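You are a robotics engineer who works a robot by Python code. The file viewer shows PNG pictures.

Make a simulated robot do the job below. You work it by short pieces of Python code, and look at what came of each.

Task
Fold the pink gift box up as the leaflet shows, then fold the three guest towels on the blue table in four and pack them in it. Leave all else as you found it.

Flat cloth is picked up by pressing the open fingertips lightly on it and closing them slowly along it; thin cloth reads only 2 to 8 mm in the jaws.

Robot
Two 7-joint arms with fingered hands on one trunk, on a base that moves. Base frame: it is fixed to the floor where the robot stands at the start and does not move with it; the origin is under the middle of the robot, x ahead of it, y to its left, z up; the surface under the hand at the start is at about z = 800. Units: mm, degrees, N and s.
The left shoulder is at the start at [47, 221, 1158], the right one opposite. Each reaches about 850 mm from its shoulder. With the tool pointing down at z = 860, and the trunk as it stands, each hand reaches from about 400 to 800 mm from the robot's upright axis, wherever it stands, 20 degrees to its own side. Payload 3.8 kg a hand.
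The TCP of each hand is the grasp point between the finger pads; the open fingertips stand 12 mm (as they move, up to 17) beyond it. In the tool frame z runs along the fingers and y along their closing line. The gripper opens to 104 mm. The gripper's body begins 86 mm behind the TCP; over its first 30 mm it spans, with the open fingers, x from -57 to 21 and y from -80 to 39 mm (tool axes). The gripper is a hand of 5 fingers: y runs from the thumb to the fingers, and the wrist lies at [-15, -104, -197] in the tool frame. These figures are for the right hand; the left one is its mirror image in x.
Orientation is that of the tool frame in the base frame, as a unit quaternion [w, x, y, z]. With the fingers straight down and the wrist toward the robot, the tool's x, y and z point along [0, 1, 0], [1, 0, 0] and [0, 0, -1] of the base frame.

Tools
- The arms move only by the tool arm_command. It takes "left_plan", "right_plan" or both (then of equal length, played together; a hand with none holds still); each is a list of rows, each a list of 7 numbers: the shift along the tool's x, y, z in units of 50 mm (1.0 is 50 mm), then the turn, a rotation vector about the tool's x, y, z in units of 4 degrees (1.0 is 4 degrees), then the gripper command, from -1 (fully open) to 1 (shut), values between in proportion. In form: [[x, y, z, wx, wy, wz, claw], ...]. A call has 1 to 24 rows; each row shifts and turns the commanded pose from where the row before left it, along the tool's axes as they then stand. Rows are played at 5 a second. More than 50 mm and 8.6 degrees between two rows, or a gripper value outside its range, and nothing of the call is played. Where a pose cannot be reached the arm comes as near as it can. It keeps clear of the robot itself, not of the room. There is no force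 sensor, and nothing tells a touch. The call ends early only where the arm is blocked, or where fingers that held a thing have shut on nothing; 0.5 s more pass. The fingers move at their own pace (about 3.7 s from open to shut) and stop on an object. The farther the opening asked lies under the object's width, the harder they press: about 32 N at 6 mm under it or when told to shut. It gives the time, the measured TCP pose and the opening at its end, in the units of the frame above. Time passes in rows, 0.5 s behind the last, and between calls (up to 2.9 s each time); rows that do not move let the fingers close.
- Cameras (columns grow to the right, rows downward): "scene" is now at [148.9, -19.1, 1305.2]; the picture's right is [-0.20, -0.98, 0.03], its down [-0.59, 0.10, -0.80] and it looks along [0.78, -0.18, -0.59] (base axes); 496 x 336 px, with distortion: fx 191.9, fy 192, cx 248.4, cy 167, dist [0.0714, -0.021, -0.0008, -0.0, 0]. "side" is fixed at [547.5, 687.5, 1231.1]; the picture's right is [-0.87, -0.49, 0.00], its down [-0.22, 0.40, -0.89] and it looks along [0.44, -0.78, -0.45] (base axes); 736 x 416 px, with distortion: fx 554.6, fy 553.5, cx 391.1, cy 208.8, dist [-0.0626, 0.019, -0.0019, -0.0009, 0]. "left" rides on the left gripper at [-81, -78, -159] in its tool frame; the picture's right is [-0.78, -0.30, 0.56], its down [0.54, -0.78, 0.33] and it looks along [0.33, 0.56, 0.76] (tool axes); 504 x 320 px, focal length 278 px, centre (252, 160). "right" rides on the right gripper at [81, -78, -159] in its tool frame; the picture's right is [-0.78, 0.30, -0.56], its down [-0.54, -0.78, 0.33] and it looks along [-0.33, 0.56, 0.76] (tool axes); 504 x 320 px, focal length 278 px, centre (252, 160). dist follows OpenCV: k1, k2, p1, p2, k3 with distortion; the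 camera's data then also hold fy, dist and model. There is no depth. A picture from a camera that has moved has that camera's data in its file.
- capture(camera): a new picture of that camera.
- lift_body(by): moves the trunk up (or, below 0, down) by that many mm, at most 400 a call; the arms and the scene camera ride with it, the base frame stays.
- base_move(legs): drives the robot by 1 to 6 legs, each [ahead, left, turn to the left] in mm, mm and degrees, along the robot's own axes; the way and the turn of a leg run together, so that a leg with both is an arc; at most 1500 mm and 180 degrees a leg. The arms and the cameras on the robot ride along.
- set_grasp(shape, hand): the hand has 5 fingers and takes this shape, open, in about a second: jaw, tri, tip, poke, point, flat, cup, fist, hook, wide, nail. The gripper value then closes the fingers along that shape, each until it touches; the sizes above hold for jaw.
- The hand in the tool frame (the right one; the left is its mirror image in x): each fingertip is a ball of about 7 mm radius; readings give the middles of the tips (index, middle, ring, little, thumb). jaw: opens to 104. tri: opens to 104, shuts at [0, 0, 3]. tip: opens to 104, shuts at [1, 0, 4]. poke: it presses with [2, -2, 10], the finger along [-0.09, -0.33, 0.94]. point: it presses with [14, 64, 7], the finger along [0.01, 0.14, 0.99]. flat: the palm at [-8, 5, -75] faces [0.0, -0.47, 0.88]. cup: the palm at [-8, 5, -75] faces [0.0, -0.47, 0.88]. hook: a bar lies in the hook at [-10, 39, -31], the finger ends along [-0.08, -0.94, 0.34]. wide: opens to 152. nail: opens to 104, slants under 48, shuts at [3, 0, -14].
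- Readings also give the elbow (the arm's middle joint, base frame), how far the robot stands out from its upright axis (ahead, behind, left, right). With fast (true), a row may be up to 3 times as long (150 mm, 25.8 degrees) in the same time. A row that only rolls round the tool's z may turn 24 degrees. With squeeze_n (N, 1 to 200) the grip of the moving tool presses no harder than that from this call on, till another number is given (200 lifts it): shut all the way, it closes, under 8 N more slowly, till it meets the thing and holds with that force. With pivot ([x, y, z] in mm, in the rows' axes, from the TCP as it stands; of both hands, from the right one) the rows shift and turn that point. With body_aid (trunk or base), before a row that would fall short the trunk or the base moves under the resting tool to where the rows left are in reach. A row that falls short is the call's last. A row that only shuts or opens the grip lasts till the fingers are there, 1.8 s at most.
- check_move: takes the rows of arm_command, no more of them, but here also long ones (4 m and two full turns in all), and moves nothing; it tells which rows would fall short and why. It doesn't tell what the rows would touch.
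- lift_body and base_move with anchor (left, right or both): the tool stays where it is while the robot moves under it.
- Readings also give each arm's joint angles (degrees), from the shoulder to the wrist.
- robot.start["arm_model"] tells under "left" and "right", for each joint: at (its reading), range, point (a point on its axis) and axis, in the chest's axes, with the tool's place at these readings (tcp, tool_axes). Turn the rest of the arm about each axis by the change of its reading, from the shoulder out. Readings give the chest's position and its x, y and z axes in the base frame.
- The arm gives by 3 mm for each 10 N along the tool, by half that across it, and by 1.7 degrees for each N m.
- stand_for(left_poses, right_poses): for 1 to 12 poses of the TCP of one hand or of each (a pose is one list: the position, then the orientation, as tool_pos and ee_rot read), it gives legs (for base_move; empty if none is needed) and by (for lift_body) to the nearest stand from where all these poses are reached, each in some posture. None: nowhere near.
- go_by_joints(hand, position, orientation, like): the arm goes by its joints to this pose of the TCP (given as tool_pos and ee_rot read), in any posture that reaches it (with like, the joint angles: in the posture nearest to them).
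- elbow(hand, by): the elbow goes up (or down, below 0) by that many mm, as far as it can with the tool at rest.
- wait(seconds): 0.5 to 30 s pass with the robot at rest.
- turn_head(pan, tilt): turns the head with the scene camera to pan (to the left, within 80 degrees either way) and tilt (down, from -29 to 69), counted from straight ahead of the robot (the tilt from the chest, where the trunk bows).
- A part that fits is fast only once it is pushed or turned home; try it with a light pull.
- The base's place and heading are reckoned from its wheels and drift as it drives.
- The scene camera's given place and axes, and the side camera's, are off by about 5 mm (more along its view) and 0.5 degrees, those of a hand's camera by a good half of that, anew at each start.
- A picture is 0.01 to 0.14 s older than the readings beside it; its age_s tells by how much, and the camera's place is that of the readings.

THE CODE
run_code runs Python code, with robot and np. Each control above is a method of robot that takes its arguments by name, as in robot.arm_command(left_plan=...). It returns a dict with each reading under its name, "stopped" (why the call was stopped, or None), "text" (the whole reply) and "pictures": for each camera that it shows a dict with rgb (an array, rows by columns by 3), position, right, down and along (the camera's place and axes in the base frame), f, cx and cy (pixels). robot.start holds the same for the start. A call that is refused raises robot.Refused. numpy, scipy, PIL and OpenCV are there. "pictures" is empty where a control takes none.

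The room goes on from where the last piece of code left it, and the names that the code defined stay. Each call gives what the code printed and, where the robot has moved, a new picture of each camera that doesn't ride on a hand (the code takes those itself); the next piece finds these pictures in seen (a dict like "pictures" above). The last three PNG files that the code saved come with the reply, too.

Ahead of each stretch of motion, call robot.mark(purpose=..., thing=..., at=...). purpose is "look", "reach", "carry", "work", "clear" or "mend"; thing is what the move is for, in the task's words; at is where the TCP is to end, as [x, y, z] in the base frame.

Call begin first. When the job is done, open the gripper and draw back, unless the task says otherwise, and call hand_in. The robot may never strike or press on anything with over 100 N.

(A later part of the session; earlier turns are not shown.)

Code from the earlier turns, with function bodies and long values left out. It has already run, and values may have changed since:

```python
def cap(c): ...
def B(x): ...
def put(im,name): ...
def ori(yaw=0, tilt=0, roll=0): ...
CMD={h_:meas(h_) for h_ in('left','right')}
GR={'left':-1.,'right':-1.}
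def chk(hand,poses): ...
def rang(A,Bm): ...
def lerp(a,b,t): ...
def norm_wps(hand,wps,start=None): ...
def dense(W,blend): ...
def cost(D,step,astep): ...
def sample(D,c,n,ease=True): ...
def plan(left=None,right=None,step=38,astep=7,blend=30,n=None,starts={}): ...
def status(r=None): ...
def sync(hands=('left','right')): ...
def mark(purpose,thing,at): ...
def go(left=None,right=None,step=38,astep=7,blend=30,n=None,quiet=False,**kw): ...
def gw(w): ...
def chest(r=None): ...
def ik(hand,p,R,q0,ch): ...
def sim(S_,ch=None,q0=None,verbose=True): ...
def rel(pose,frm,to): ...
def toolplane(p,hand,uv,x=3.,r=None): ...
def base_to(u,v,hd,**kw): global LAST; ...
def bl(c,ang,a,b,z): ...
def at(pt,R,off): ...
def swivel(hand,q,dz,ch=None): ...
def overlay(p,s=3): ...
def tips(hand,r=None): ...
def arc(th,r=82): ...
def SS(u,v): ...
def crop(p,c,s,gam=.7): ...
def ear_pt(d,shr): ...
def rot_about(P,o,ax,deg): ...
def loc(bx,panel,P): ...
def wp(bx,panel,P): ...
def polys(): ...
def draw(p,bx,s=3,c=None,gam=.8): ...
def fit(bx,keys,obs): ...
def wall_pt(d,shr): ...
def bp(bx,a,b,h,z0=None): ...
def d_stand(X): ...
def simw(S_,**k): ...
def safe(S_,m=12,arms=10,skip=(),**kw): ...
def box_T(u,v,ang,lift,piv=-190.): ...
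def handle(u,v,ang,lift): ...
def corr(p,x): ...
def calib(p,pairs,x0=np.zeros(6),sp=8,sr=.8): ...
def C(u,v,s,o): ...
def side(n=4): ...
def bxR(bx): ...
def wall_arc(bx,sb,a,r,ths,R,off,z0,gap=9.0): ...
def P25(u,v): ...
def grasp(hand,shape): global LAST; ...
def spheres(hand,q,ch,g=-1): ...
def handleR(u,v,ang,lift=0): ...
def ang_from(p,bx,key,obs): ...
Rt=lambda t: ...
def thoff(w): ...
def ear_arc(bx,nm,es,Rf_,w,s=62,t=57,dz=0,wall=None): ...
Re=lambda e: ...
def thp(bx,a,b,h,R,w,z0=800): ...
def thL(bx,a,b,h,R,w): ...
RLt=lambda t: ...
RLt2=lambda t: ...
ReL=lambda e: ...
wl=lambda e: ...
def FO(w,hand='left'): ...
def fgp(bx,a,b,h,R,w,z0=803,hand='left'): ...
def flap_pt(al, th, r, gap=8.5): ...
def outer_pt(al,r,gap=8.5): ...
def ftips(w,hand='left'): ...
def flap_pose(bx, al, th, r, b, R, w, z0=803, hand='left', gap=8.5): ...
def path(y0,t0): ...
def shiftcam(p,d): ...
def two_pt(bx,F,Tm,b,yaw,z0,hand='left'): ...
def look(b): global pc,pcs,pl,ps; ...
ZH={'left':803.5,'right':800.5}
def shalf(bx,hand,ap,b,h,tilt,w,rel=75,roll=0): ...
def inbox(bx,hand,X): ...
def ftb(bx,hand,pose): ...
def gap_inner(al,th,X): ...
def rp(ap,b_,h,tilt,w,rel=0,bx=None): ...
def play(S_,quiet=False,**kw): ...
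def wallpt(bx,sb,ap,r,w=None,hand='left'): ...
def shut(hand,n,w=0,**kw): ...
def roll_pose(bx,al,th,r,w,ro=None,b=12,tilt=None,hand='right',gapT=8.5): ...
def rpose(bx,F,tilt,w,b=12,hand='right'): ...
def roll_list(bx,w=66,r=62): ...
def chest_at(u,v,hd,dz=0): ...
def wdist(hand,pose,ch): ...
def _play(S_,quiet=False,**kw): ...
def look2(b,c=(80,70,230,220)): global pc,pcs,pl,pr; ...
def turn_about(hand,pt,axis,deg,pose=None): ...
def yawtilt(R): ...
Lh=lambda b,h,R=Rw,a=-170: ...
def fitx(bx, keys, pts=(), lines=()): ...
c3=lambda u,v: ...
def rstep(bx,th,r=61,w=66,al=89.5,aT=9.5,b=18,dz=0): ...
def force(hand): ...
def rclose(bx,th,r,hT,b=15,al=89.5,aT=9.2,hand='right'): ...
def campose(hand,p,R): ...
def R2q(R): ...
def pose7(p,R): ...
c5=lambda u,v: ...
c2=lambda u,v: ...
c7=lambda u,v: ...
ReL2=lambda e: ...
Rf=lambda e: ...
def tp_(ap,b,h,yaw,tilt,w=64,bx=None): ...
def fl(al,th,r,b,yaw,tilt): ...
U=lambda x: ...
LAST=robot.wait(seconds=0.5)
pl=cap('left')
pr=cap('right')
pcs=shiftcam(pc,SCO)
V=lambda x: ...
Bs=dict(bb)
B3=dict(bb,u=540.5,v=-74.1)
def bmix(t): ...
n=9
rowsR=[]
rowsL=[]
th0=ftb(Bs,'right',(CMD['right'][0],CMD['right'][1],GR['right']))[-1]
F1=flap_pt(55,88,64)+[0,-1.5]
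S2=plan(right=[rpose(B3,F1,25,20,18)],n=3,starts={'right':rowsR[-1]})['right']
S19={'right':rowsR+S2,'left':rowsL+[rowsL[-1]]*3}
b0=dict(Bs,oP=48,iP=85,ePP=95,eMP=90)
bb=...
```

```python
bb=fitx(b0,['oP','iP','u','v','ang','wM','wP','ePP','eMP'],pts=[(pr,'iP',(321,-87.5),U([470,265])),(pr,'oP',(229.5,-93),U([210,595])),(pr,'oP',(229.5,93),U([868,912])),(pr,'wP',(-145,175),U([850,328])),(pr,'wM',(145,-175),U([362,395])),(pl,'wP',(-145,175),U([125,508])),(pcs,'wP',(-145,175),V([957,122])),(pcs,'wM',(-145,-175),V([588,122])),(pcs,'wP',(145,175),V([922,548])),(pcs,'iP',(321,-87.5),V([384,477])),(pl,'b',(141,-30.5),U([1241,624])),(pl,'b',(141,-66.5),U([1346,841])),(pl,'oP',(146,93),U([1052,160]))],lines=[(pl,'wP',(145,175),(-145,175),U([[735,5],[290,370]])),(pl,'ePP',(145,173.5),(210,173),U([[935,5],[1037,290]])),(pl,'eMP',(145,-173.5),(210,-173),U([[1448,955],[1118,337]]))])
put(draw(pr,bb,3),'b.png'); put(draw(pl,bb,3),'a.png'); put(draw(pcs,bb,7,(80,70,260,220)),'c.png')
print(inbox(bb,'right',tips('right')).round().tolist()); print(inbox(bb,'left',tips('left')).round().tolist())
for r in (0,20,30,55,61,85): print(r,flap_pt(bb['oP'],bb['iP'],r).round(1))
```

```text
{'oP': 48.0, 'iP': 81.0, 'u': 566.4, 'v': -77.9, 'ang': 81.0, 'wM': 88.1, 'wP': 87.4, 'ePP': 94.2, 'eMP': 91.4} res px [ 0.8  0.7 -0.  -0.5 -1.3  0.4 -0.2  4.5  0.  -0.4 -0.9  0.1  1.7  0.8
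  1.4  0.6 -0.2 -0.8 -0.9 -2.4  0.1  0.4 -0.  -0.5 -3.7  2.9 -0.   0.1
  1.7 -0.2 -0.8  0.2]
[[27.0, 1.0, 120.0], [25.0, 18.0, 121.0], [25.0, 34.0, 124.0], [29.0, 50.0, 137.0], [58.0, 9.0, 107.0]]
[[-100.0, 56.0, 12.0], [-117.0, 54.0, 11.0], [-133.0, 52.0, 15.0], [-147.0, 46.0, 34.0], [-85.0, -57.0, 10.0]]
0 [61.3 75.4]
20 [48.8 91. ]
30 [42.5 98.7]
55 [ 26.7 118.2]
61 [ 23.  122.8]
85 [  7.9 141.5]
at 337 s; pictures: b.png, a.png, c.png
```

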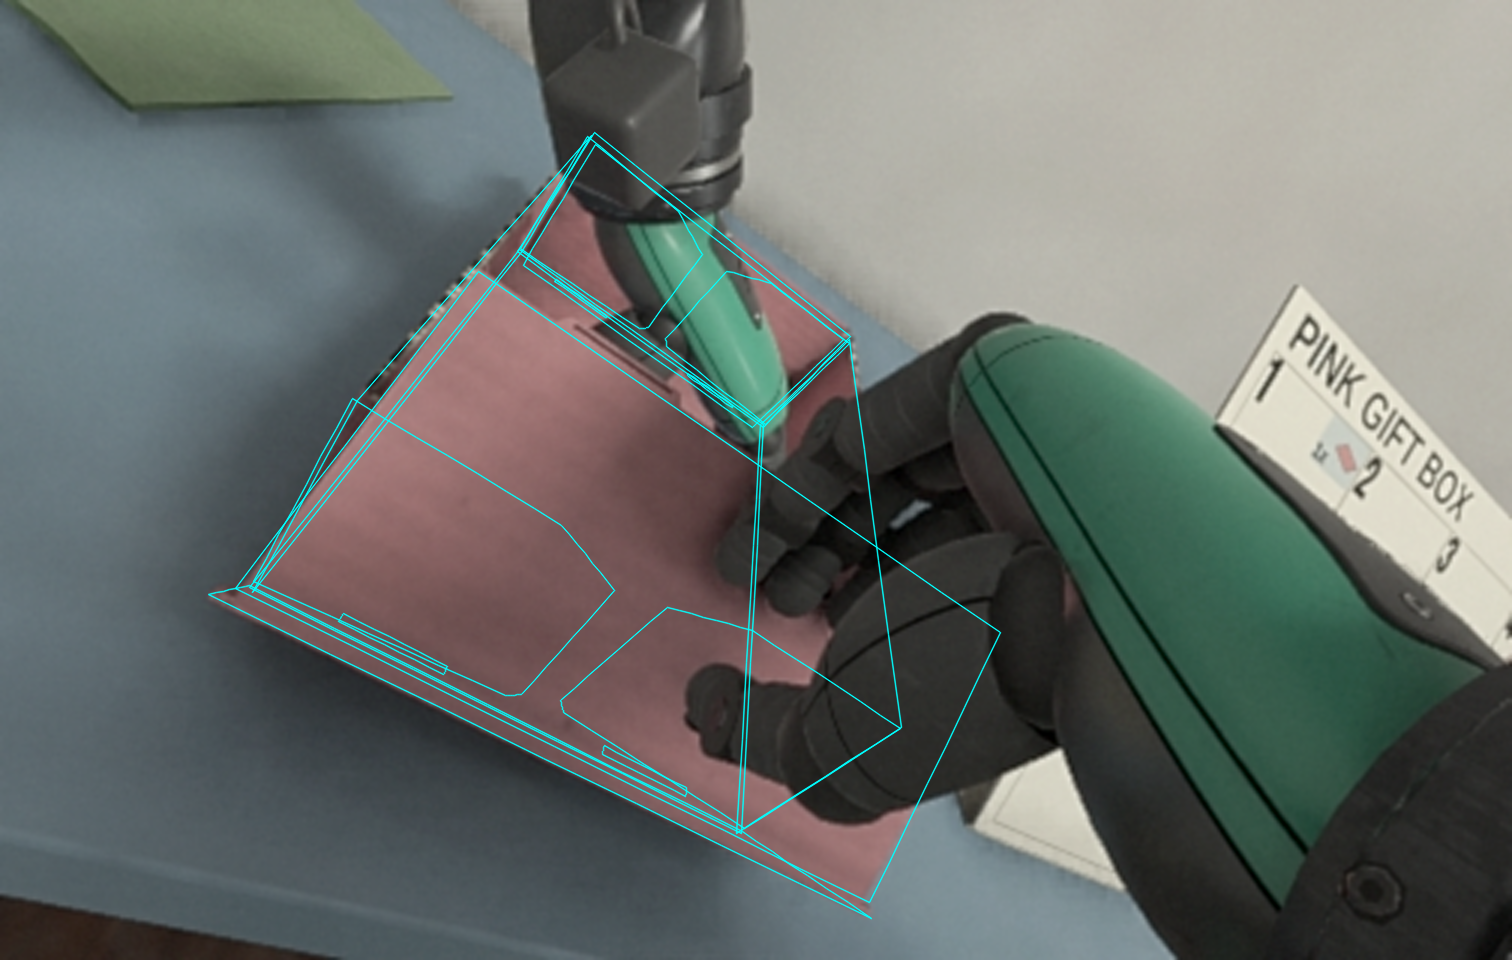

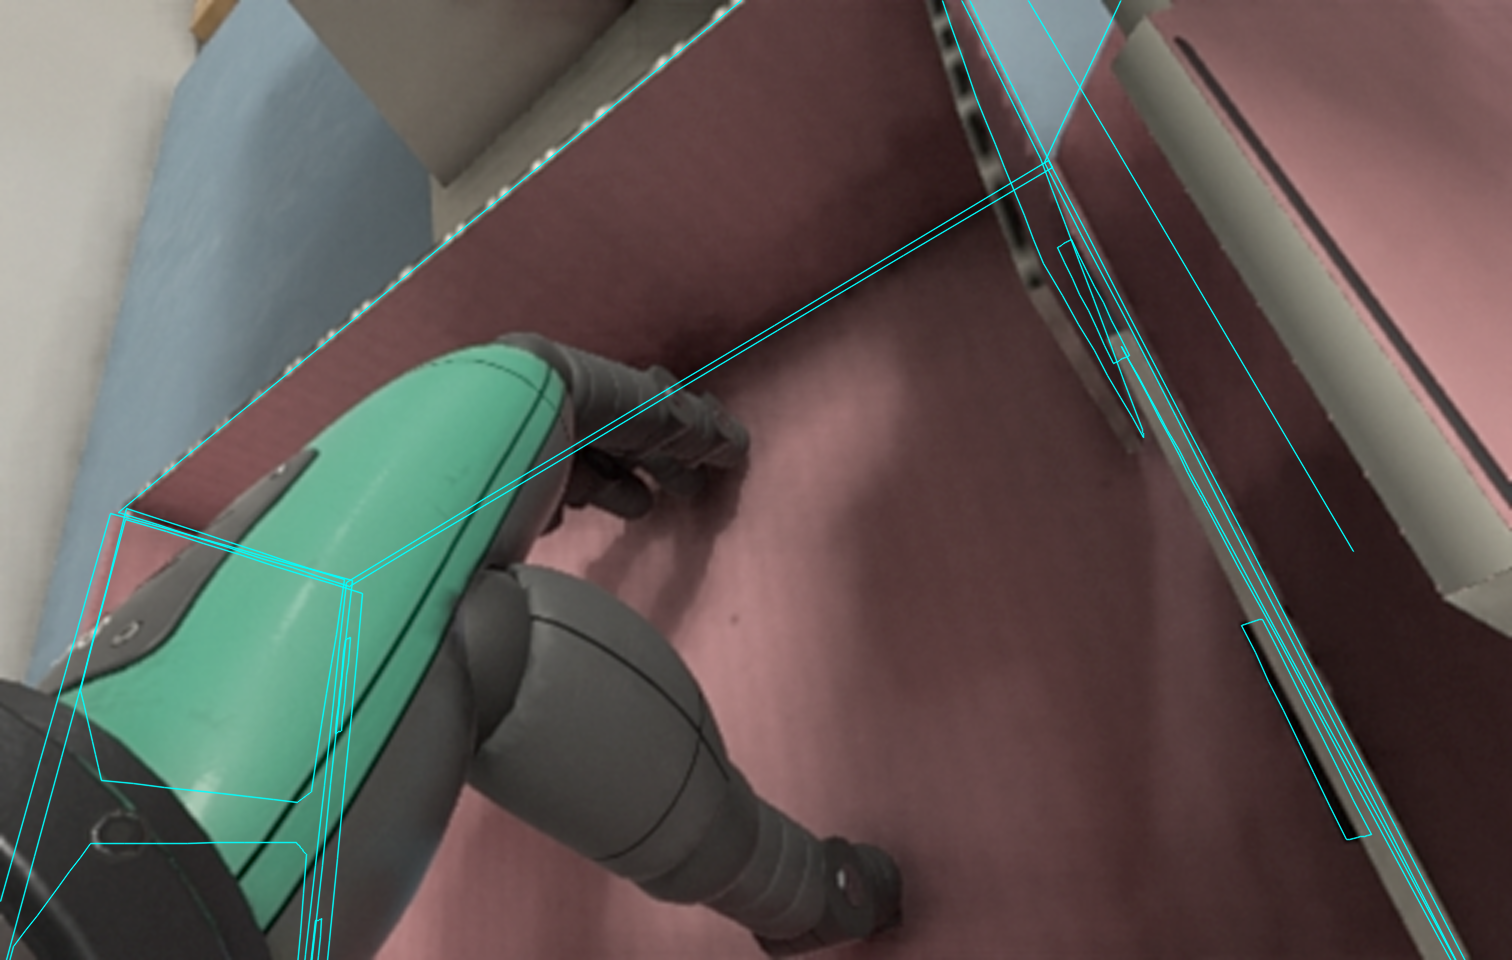

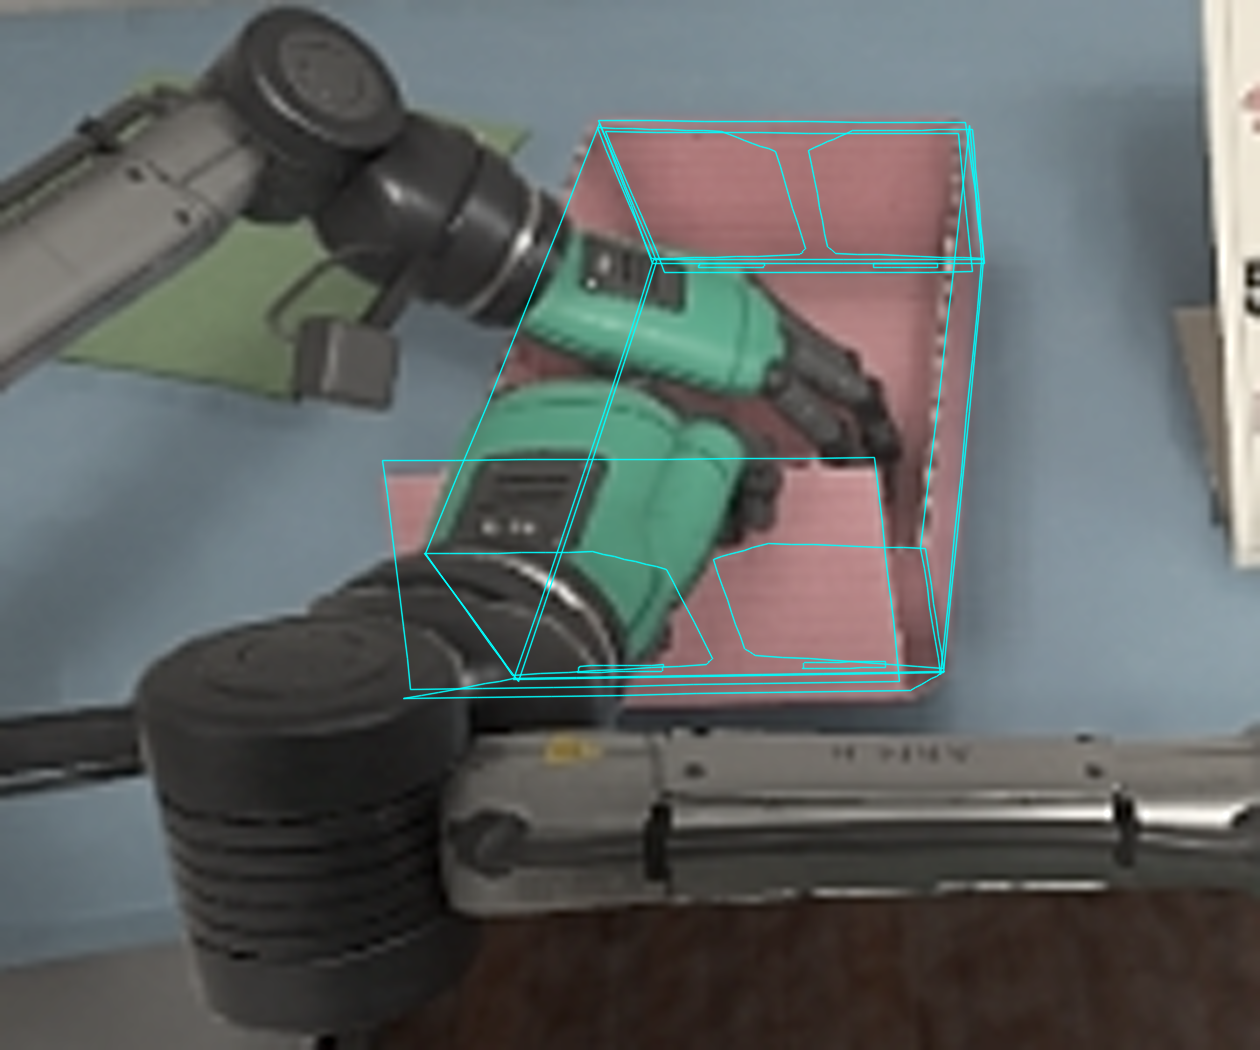

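```python
B3=dict(bb)
pL,RL=CMD['left']; tgt=bp(B3,148-140,0,0); tgt=np.array([tgt[0]-3,tgt[1]+2,pL[2]]); print(pL,tgt)
SL=plan(left=[(pL+[4,0,12],RL),(tgt+[-4,0,12],RL),(tgt+[0,0,-1],RL)],n=5,blend=5)['left']
F1=np.array([25,120.]);F2=flap_pt(62,92,59)+[0,-2]
SRa=plan(right=[rpose(B3,F1,27,46,18)],n=5)['right']
SRb=plan(right=[rpose(B3,(F1+F2)/2+[0,1.5],32,64,18),rpose(B3,F2,38,76,18),rpose(B3,F2,50,74,18)],n=8,blend=5,starts={'right':SRa[-1]})['right']
S20={'right':SRa+SRb,'left':SL+[SL[-1]]*8}
for ps in S20['right']:
    t=ftb(B3,'right',ps); print('  thumb',t[-1].round(),'mid',t[1].round(),'yt',np.round(yawtilt(ps[1])), 'w',round((1-ps[2])*52))
print(F2,outer_pt(62,65), simw(S20)[1])
def tstep(bx,al,th,r,rT,b=18,dz=-2.,ex=0.):
    return two_pt(bx,flap_pt(al,th,r)+[0,dz],outer_pt(al,rT,8.5+ex),b,bx['ang']-90,ZH['right'],'right')
W=[tstep(B3,al,th,59,rT,ex=2) for al,th,rT in((63,92,62),(72,93,62),(81,94,62),(89.5,95,62))]
S21=plan(right=W,step=12,astep=5,blend=4,starts={'right':S20['right'][-1]})
for ps in S21['right']:
    t=ftb(B3,'right',ps); print('  thumb',t[-1].round(),'mid',t[1].round(),'yt',np.round(yawtilt(ps[1])), 'w',round((1-ps[2])*52))
q=sim(S20,verbose=False); q=sim(S21,q0=q)
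W2=[rstep(B3,th,r=59,aT=10.5,dz=-1.5) for th in (103,112,121)]+[rclose(B3,th,r,31,aT=10.5) for th,r in ((126,59),(135,59),(145,59),(153,59),(161,58))]
S22=plan(right=W2,step=12,astep=5,blend=4,starts={'right':S21['right'][-1]}); q=sim(S22,q0=q)
```

```text
[512.63483011 -65.0215061  811.        ] [555.49849328 -74.64852428 811.        ]
  thumb [ 61.   8. 105.] mid [ 26.  18. 120.] yt [-9. 25.] w 24
  thumb [ 67.   7. 101.] mid [ 25.  18. 120.] yt [-9. 26.] w 31
  thumb [72.  7. 98.] mid [ 25.  18. 120.] yt [-9. 26.] w 37
  thumb [77.  7. 95.] mid [ 25.  18. 120.] yt [-9. 27.] w 43
  thumb [80.  7. 94.] mid [ 25.  18. 120.] yt [-9. 27.] w 46
  thumb [78.  7. 90.] mid [ 20.  18. 119.] yt [-9. 28.] w 51
  thumb [75.  7. 83.] mid [ 12.  18. 118.] yt [-9. 30.] w 58
  thumb [71.  7. 74.] mid [  3.  18. 117.] yt [-9. 33.] w 66
  thumb [62.  7. 62.] mid [ -9.  18. 114.] yt [-9. 37.] w 73
  thumb [56.  7. 55.] mid [-13.  18. 113.] yt [-9. 41.] w 75
  thumb [51.  7. 51.] mid [-14.  18. 113.] yt [-9. 45.] w 75
  thumb [47.  7. 47.] mid [-14.  18. 113.] yt [-9. 48.] w 74
  thumb [44.  7. 46.] mid [-14.  18. 113.] yt [-9. 50.] w 74
[-13.51289757 112.572328  ] [38.02070612 54.90108525] 13 rows {'left ik': (0, 12, ''), 'left stand': (154, 2, 'fing'), 'left table': (75, 4, 'knuck'), 'left wall': (251, 0, 'upper'), 'right ik': (0, 12, ''), 'right stand': (188, 9, 'fing'), 'right table': (107, 12, 'wrist'), 'right wall': (394, 5, 'cam'), 'arms': (-15, 4, 'upper/cam')}
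   right [  63.   -4. -100.   87.  -30.  -97.   98.] elbow [ 148. -361.  991.]
   left [ 77.  18. -64.  26. 103. -74. -85.] elbow [ 252.   85. 1071.]

  thumb [39.  7. 52.] mid [-16.  18. 112.] yt [-9. 48.] w 67
  thumb [34.  7. 55.] mid [-24.  18. 110.] yt [-9. 44.] w 66
  thumb [30.  7. 58.] mid [-33.  18. 108.] yt [-9. 39.] w 66
  thumb [26.  7. 60.] mid [-41.  18. 104.] yt [-9. 35.] w 66
  thumb [22.  7. 62.] mid [-48.  18. 101.] yt [-9. 30.] w 66
  thumb [17.  7. 63.] mid [-56.  18.  96.] yt [-9. 26.] w 66
  thumb [14.  7. 64.] mid [-62.  18.  92.] yt [-9. 22.] w 66
  thumb [11.  7. 65.] mid [-65.  18.  90.] yt [-9. 20.] w 66
8 rows {'right ik': (0, 7, ''), 'right stand': (162, 7, 'fing'), 'right table': (111, 0, 'wrist'), 'right wall': (395, 0, 'cam'), 'arms': (4, 7, 'fore/cam')}
   right [ 66.  -5. -80.  82.   1. -87.  81.] elbow [ 162. -362. 1012.]
9 rows {'right ik': (0, 8, ''), 'right stand': (161, 0, 'fing'), 'right table': (102, 8, 'knuck'), 'right wall': (405, 3, 'cam'), 'arms': (6, 8, 'fore/cam')}
   right [ 64.  -8. -74.  72.  15. -85.  73.] elbow [ 158. -345. 1009.]
at 337 s; pictures: none, as the robot has not moved
```

```python
def mk(ap,bR,lb=0):
    tgt=bp(B3,148+ap,lb,0); tgt=np.array([tgt[0]-3,tgt[1]+2,pL[2]])
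    SL=plan(left=[(pL+[4,0,12],RL),(tgt+[-4,0,12],RL),(tgt+[0,0,-1],RL)],n=5,blend=5)['left']
    SRa=plan(right=[rpose(B3,F1,27,46,18)],n=5)['right']
    SRb=plan(right=[rpose(B3,(F1+F2)/2+[0,1.5],32,64,bR),rpose(B3,F2,38,76,bR),rpose(B3,F2,50,74,bR)],n=8,blend=5,starts={'right':SRa[-1]})['right']
    Sa={'right':SRa+SRb,'left':SL+[SL[-1]]*8}
    W=[tstep(B3,al,th,59,rT,b=bR,ex=2) for al,th,rT in((63,92,62),(72,93,62),(81,94,62),(89.5,95,62))]
    Sb=plan(right=W,step=12,astep=5,blend=4,starts={'right':Sa['right'][-1]})
    W2=[rstep(B3,th,r=59,aT=10.5,dz=-1.5,b=bR) for th in (103,112,121)]+[rclose(B3,th,r,31,aT=10.5,b=bR) for th,r in ((126,59),(135,59),(145,59),(153,59),(161,58))]
    Sc=plan(right=W2,step=12,astep=5,blend=4,starts={'right':Sb['right'][-1]})
    return Sa,Sb,Sc
for (du,dv,dh) in ((0,0,0),(35,0,0),(50,0,0),(35,30,0),(50,40,0)):
  for ap,lb in ((-140,0),(-132,-8)):
    Sa,Sb,Sc=mk(ap,18,lb); ch=chest_at(-108.6+du,-151+dv,-8.4+dh,0); q=None; o=[]
    q={h_:ik(h_,CMD[h_][0],CMD[h_][1],np.array(LAST[h_+'_joint angles'],float),ch)[0] for h_ in('left','right')}
    for S_ in (Sa,Sb,Sc):
        w,t=simw(S_,ch=ch,q0=q); q=sim(S_,ch=ch,q0=q,verbose=False); o.append(w['arms'])
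    print(du,dv,dh,ap,o,q['left'].round(),q['right'].round())
```

```text
0 0 0 -140 [(-15, 4, 'upper/cam'), (4, 7, 'fore/cam'), (7, 8, 'fore/cam')] [ 77.  18. -64.  26. 103. -74. -85.] [ 64.  -7. -74.  73.  15. -85.  73.]
0 0 0 -132 [(-6, 4, 'upper/cam'), (12, 7, 'fore/cam'), (14, 8, 'fore/cam')] [ 75.  23. -64.  34. 103. -73. -82.] [ 64.  -7. -74.  73.  15. -85.  73.]
35 0 0 -140 [(17, 4, 'upper/cam'), (36, 7, 'fore/cam'), (32, 8, 'fore/cam')] [ 71.  31. -65.  52. 102. -70. -73.] [ 62.  -4. -76.  82.  14. -90.  76.]
35 0 0 -132 [(26, 4, 'upper/cam'), (37, 7, 'knuck/fing'), (37, 0, 'knuck/fing')] [ 70.  33. -65.  55. 102. -69. -72.] [ 62.  -4. -76.  82.  14. -90.  76.]
50 0 0 -140 [(27, 4, 'upper/cam'), (43, 7, 'cam/knuck'), (42, 8, 'fore/cam')] [ 69.  34. -65.  59. 102. -68. -70.] [ 62.  -3. -77.  85.  14. -92.  78.]
50 0 0 -132 [(35, 4, 'upper/cam'), (37, 7, 'knuck/fing'), (37, 0, 'knuck/fing')] [ 68.  37. -65.  62. 102. -68. -69.] [ 62.  -3. -77.  85.  14. -92.  78.]
35 30 0 -140 [(31, 4, 'upper/cam'), (43, 7, 'cam/knuck'), (40, 8, 'fore/cam')] [ 72.  27. -66.  51. 101. -68. -71.] [ 62.   1. -76.  88.  16. -90.  76.]
35 30 0 -132 [(40, 4, 'upper/cam'), (37, 7, 'knuck/fing'), (37, 0, 'knuck/fing')] [ 71.  30. -66.  54. 101. -68. -70.] [ 62.   1. -76.  88.  16. -90.  76.]
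50 40 0 -140 [(46, 4, 'upper/cam'), (43, 7, 'cam/knuck'), (45, 0, 'cam/knuck')] [ 70.  30. -66.  57. 100. -67. -66.] [ 62.   4. -77.  93.  16. -92.  77.]
50 40 0 -132 [(55, 0, 'cam/fing'), (37, 7, 'knuck/fing'), (37, 0, 'knuck/fing')] [ 69.  32. -66.  61. 100. -66. -66.] [ 62.   4. -77.  93.  16. -92.  77.]
at 337 s; pictures: none, as the robot has not moved
```

```python
old=dict(CMD)
mark('mend','pink gift box',CMD['right'][0])
base_to(-108.6+45,-151+25,-8.4,anchor='both')
print({h_:(CMD[h_][0]-old[h_][0]).round(1) for h_ in old})
look2(B3,(60,70,260,240))
```

```text
leg [40.9 31.6] 0.0
base [ -59.2 -125.2    0. ] -8.1 None [630.0, 390.0, 460.0, 340.0]
left tcp [515.1 -67.1 816.8] err [0. 0. 0.] 0.0 w 90.6 elb [ 255.  220. 1046.] q [67, 40, -67, 73, 100, -64, -61]
right tcp [377.5 -55.6 916.9] err [0. 0. 0.] 0.0 w 18.6 elb [ 192. -366.  987.] q [61, 2, -85, 109, -8, -107, 83]
{'left': array([ 2.5, -2.1,  5.8]), 'right': array([ 0.9, -0.1, -0.1])}
R tips [[26.0, 1.0, 120.0], [25.0, 18.0, 120.0], [25.0, 34.0, 123.0], [29.0, 50.0, 136.0], [57.0, 9.0, 106.0]]
at 339 s; pictures: scene, side, a.png, b.png, c.png
```

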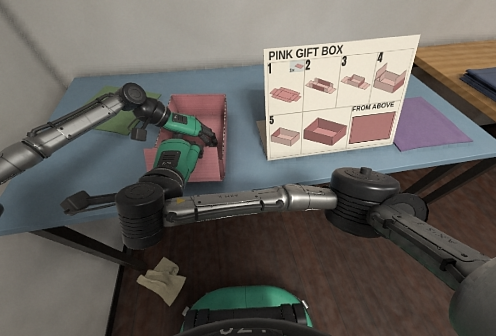

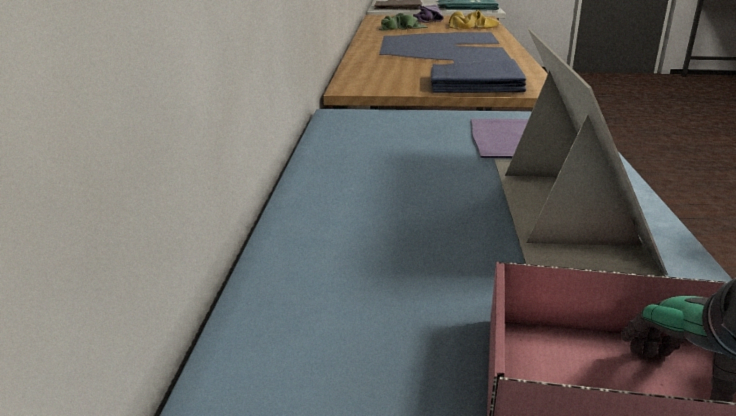

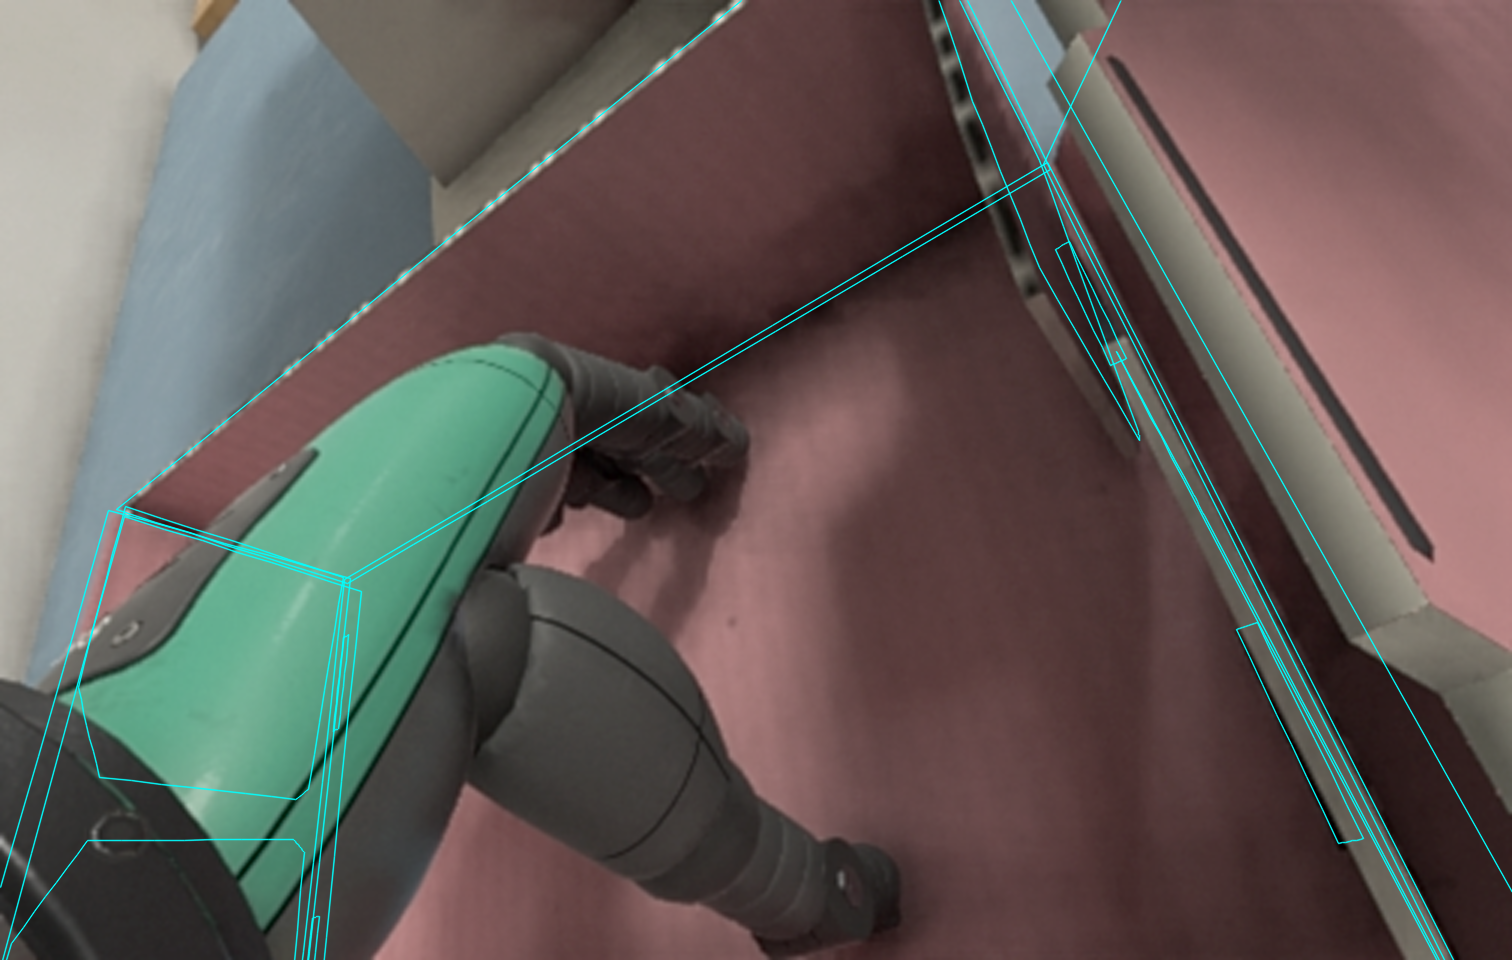

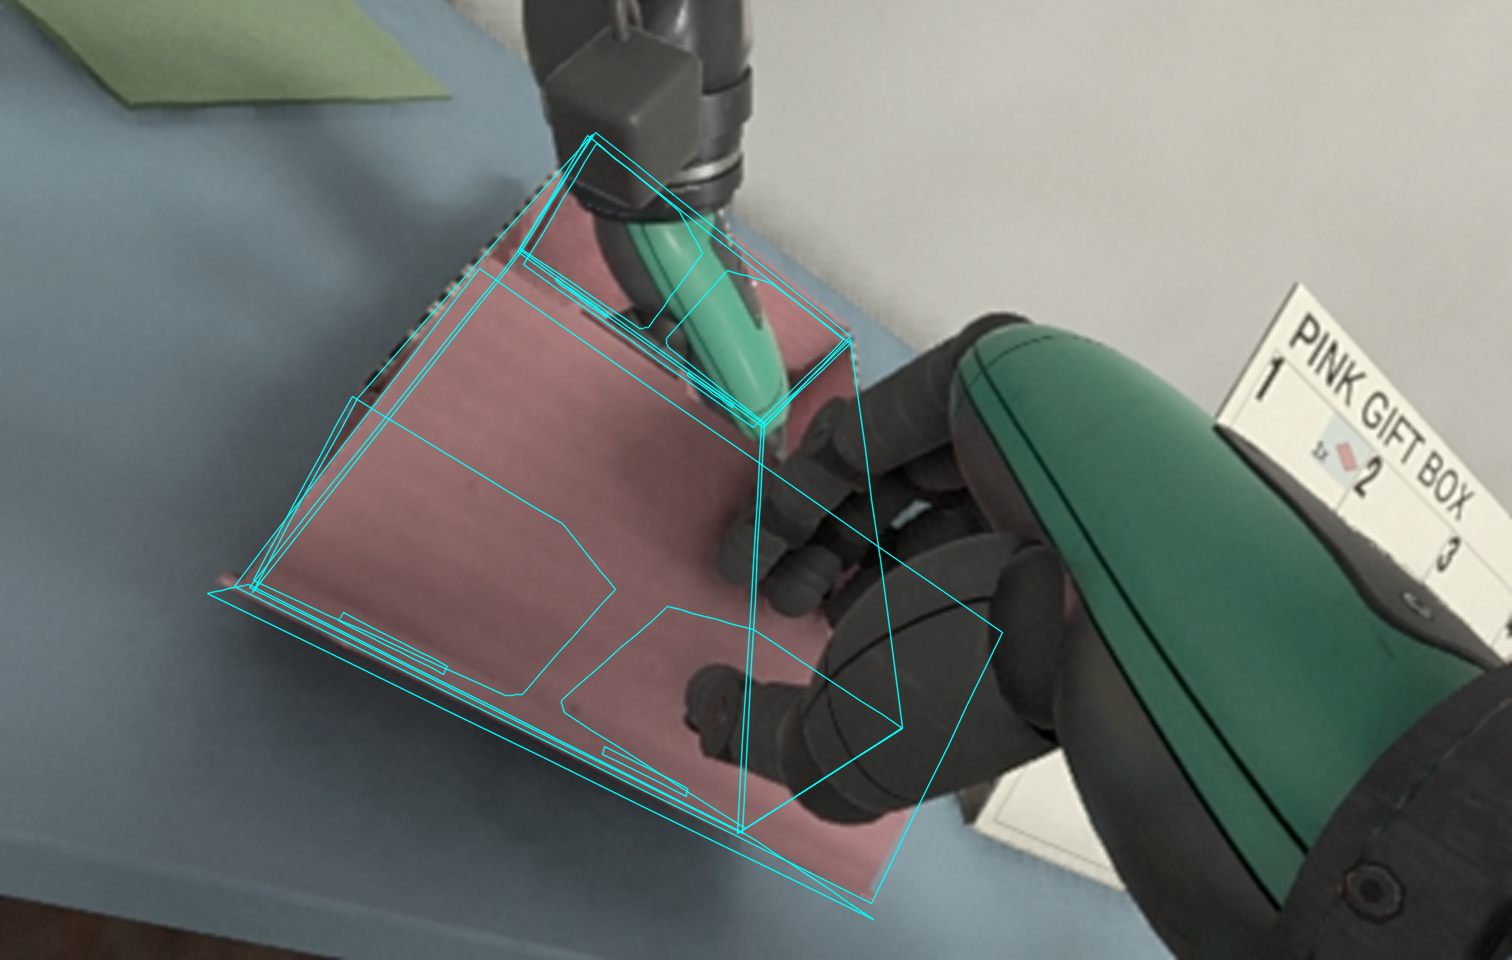

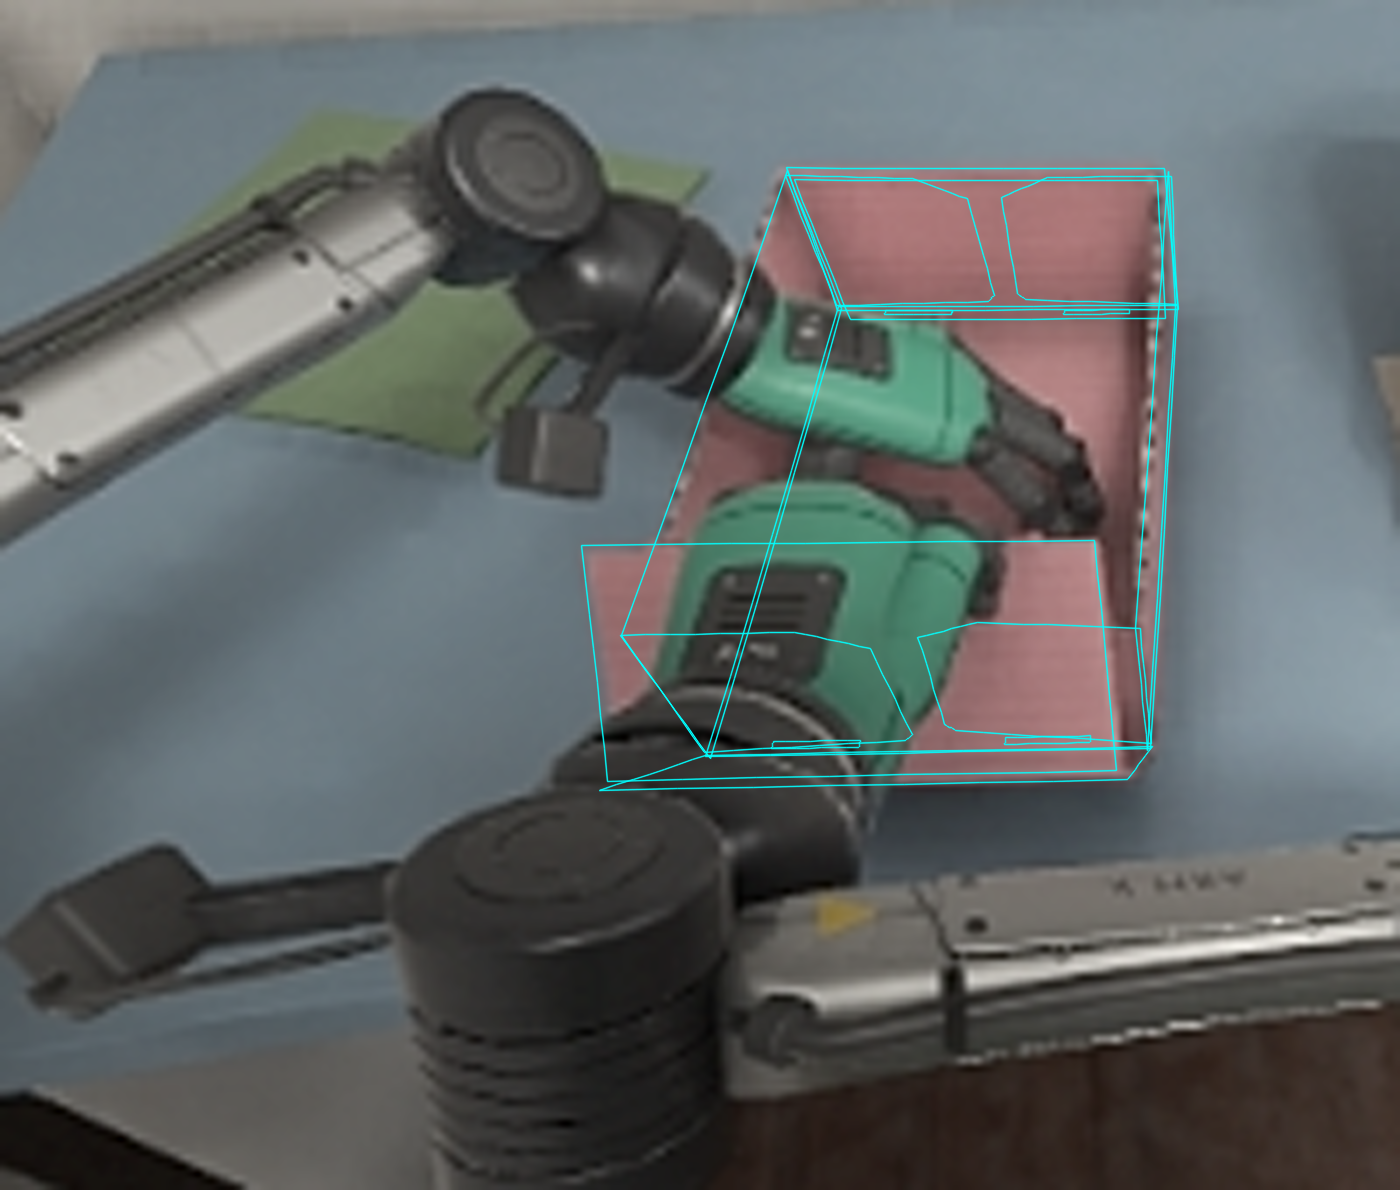

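```python
t=robot.check_move(left_plan=[[0,0,0,0,0,0,GR['left']]],right_plan=[[0,0,0,0,0,0,GR['right']]])['text']; print(t)
print(B(tips('left')[4]),B(tips('right')[4]))
pl=cap('left'); pr=cap('right')
put(draw(pr,B3,3),'b.png'); put(draw(pl,B3,3),'a.png')
```

```text
every row is in reach
left fingertips at the last pose, as now bent (base frame): [[510.0, 124.0, 815.0], [525.0, 131.0, 814.0], [540.0, 138.0, 818.0], [552.0, 148.0, 837.0], [462.0, 228.0, 813.0]]
right fingertips at the last pose, as now bent (base frame): [[375.0, 136.0, 920.0], [380.0, 120.0, 920.0], [385.0, 104.0, 923.0], [386.0, 89.0, 936.0], [347.0, 119.0, 906.0]]
[459.99186214 226.49171456 814.1       ] [346.53662156 118.50227811 906.6       ]
at 341 s; pictures: scene, side, b.png, a.png
```

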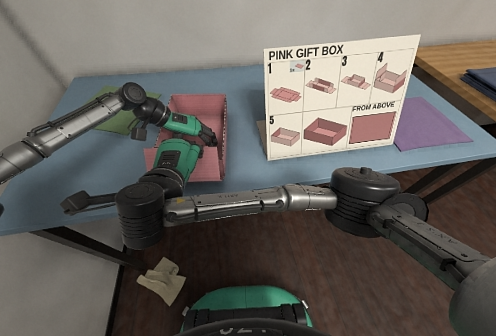

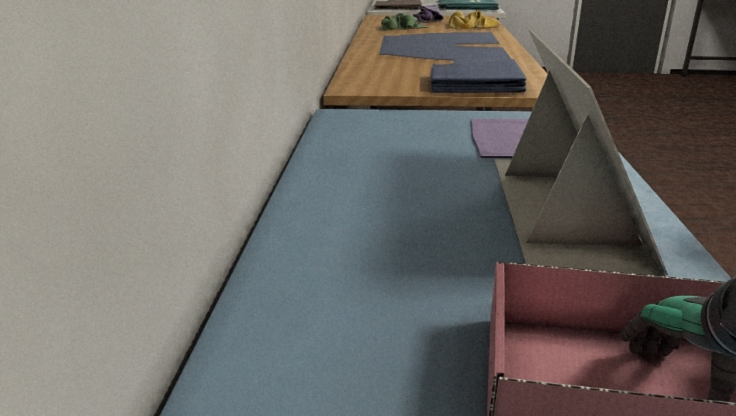

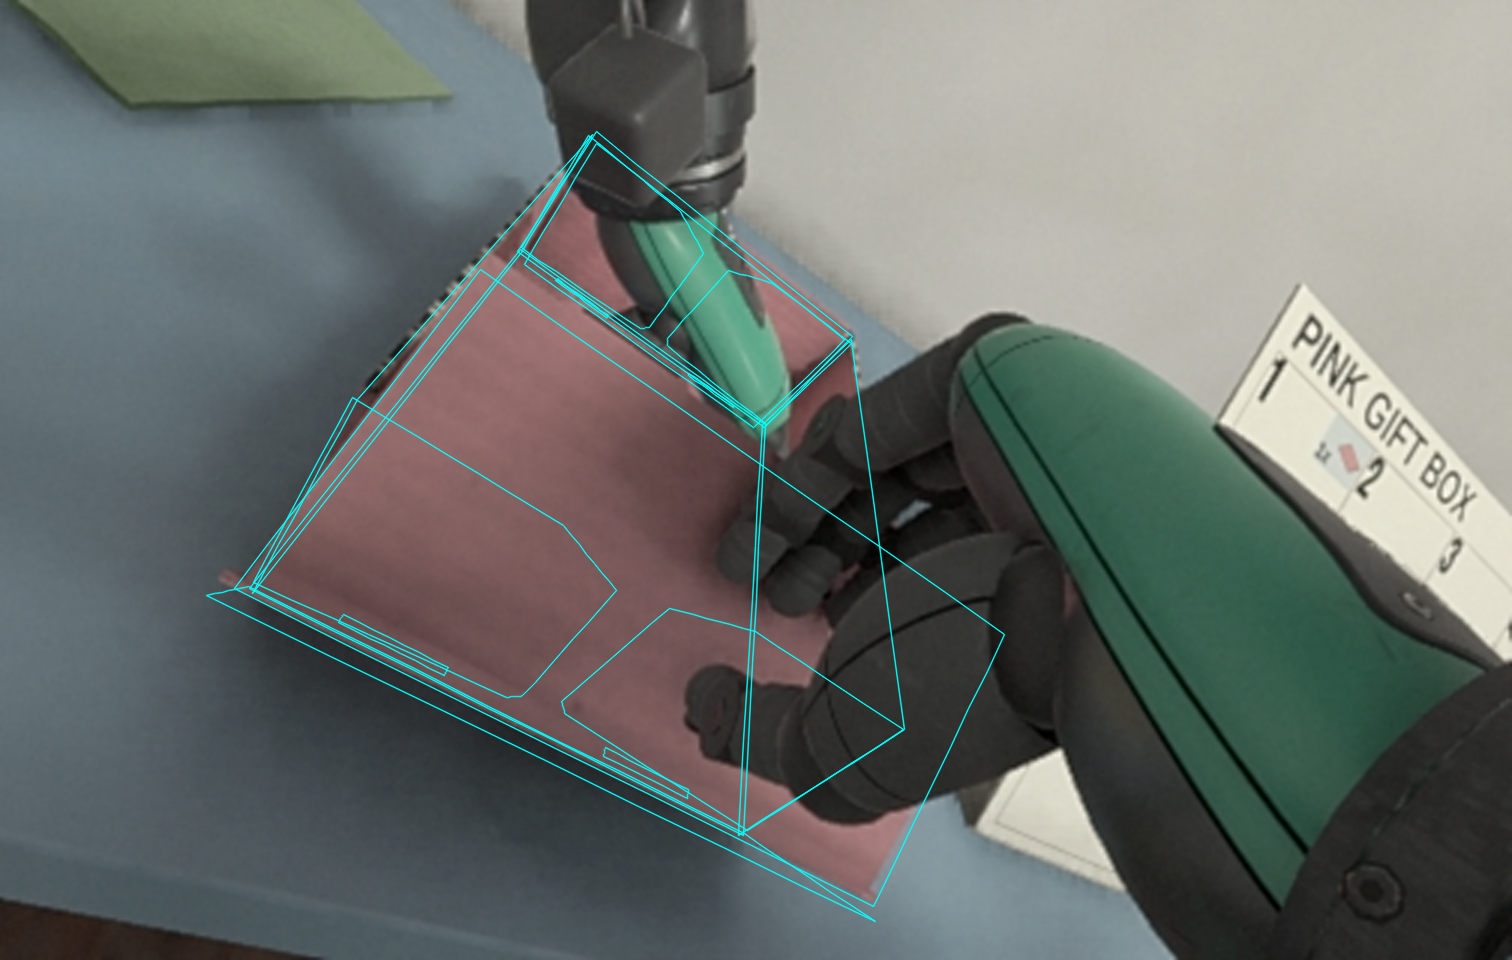

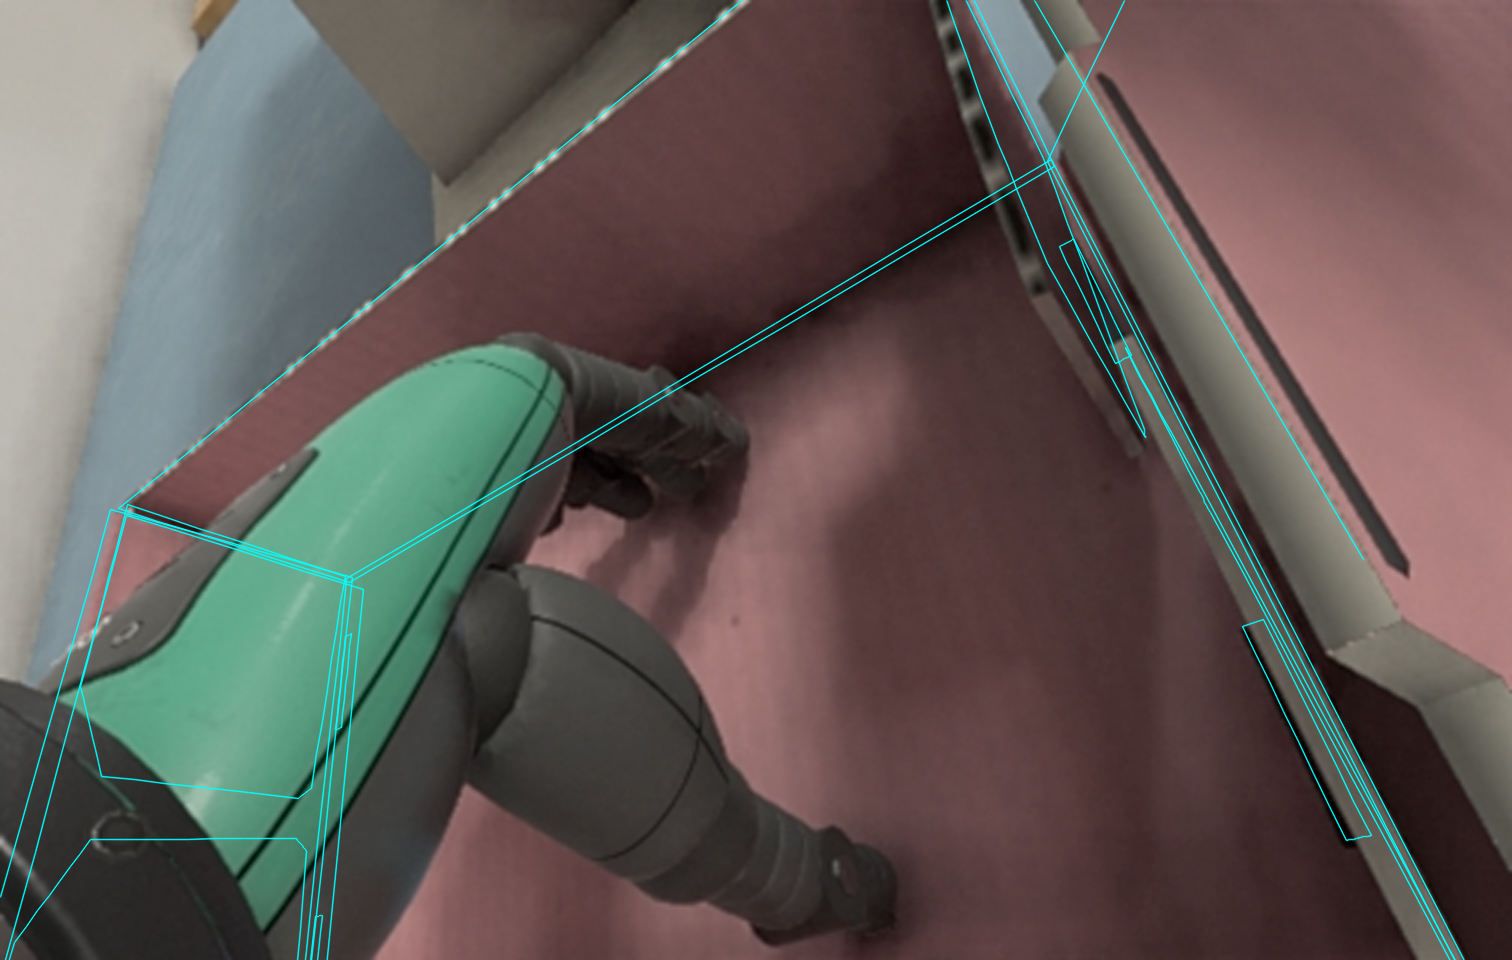

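```python
CMD['left']=(CMD['left'][0]+[2.5,.4,-1],CMD['left'][1])
pL,RL=CMD['left']; RL2=ori(-90,1)
tgt=bp(B3,148-143,-2,0); tgt=np.array([tgt[0],tgt[1],810.])
SL=plan(left=[(pL+[4,0,8],RL2),(tgt+[-4,0,14],RL2),(tgt,RL2)],n=5,blend=5)['left']
F1=np.array([24,119.5]);F2=flap_pt(62,92,59)+[0,-2]
SRa=plan(right=[rpose(B3,F1,27,46,18)],n=5)['right']
SRb=plan(right=[rpose(B3,(F1+F2)/2+[0,1.5],32,64,18),rpose(B3,F2,38,76,18),rpose(B3,F2,50,74,18)],n=8,blend=5,starts={'right':SRa[-1]})['right']
S20={'right':SRa+SRb,'left':SL+[SL[-1]]*8}
print(simw(S20)[1])
mark('mend','pink gift box',S20['right'][-1][0])
safe(S20,m=5,arms=10)
look2(dict(B3,oP=62,iP=92),(60,70,260,240))
```

```text
13 rows {'left ik': (0, 12, ''), 'left stand': (154, 1, 'fing'), 'left table': (75, 4, 'knuck'), 'left wall': (202, 0, 'upper'), 'right ik': (0, 12, ''), 'right stand': (188, 9, 'fing'), 'right table': (107, 12, 'wrist'), 'right wall': (394, 5, 'cam'), 'arms': (31, 4, 'upper/cam')}
   right [  62.    1. -103.   98.  -32. -103.   97.] elbow [ 188. -364.  984.]
   left [ 71.  29. -67.  53. 102. -68. -70.] elbow [ 278.  165. 1051.]

{'arms': 31}
left tcp [560.9 -76.4 816. ] err [-0.9 -1.3  6. ] 0.8 w 94.4 elb [ 278.  170. 1050.] q [71, 30, -65, 55, 101, -68, -69]
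right tcp [401.6 -59.5 881.5] err [ 0.4 -0.6 -0.4] 0.2 w 75.3 elb [ 182. -367.  974.] q [60, 2, -101, 98, -35, -102, 96]
R tips [[-14.0, 1.0, 112.0], [-14.0, 19.0, 112.0], [-12.0, 35.0, 115.0], [-1.0, 51.0, 123.0], [44.0, 8.0, 45.0]]
at 345 s; pictures: scene, side, a.png, b.png, c.png
```

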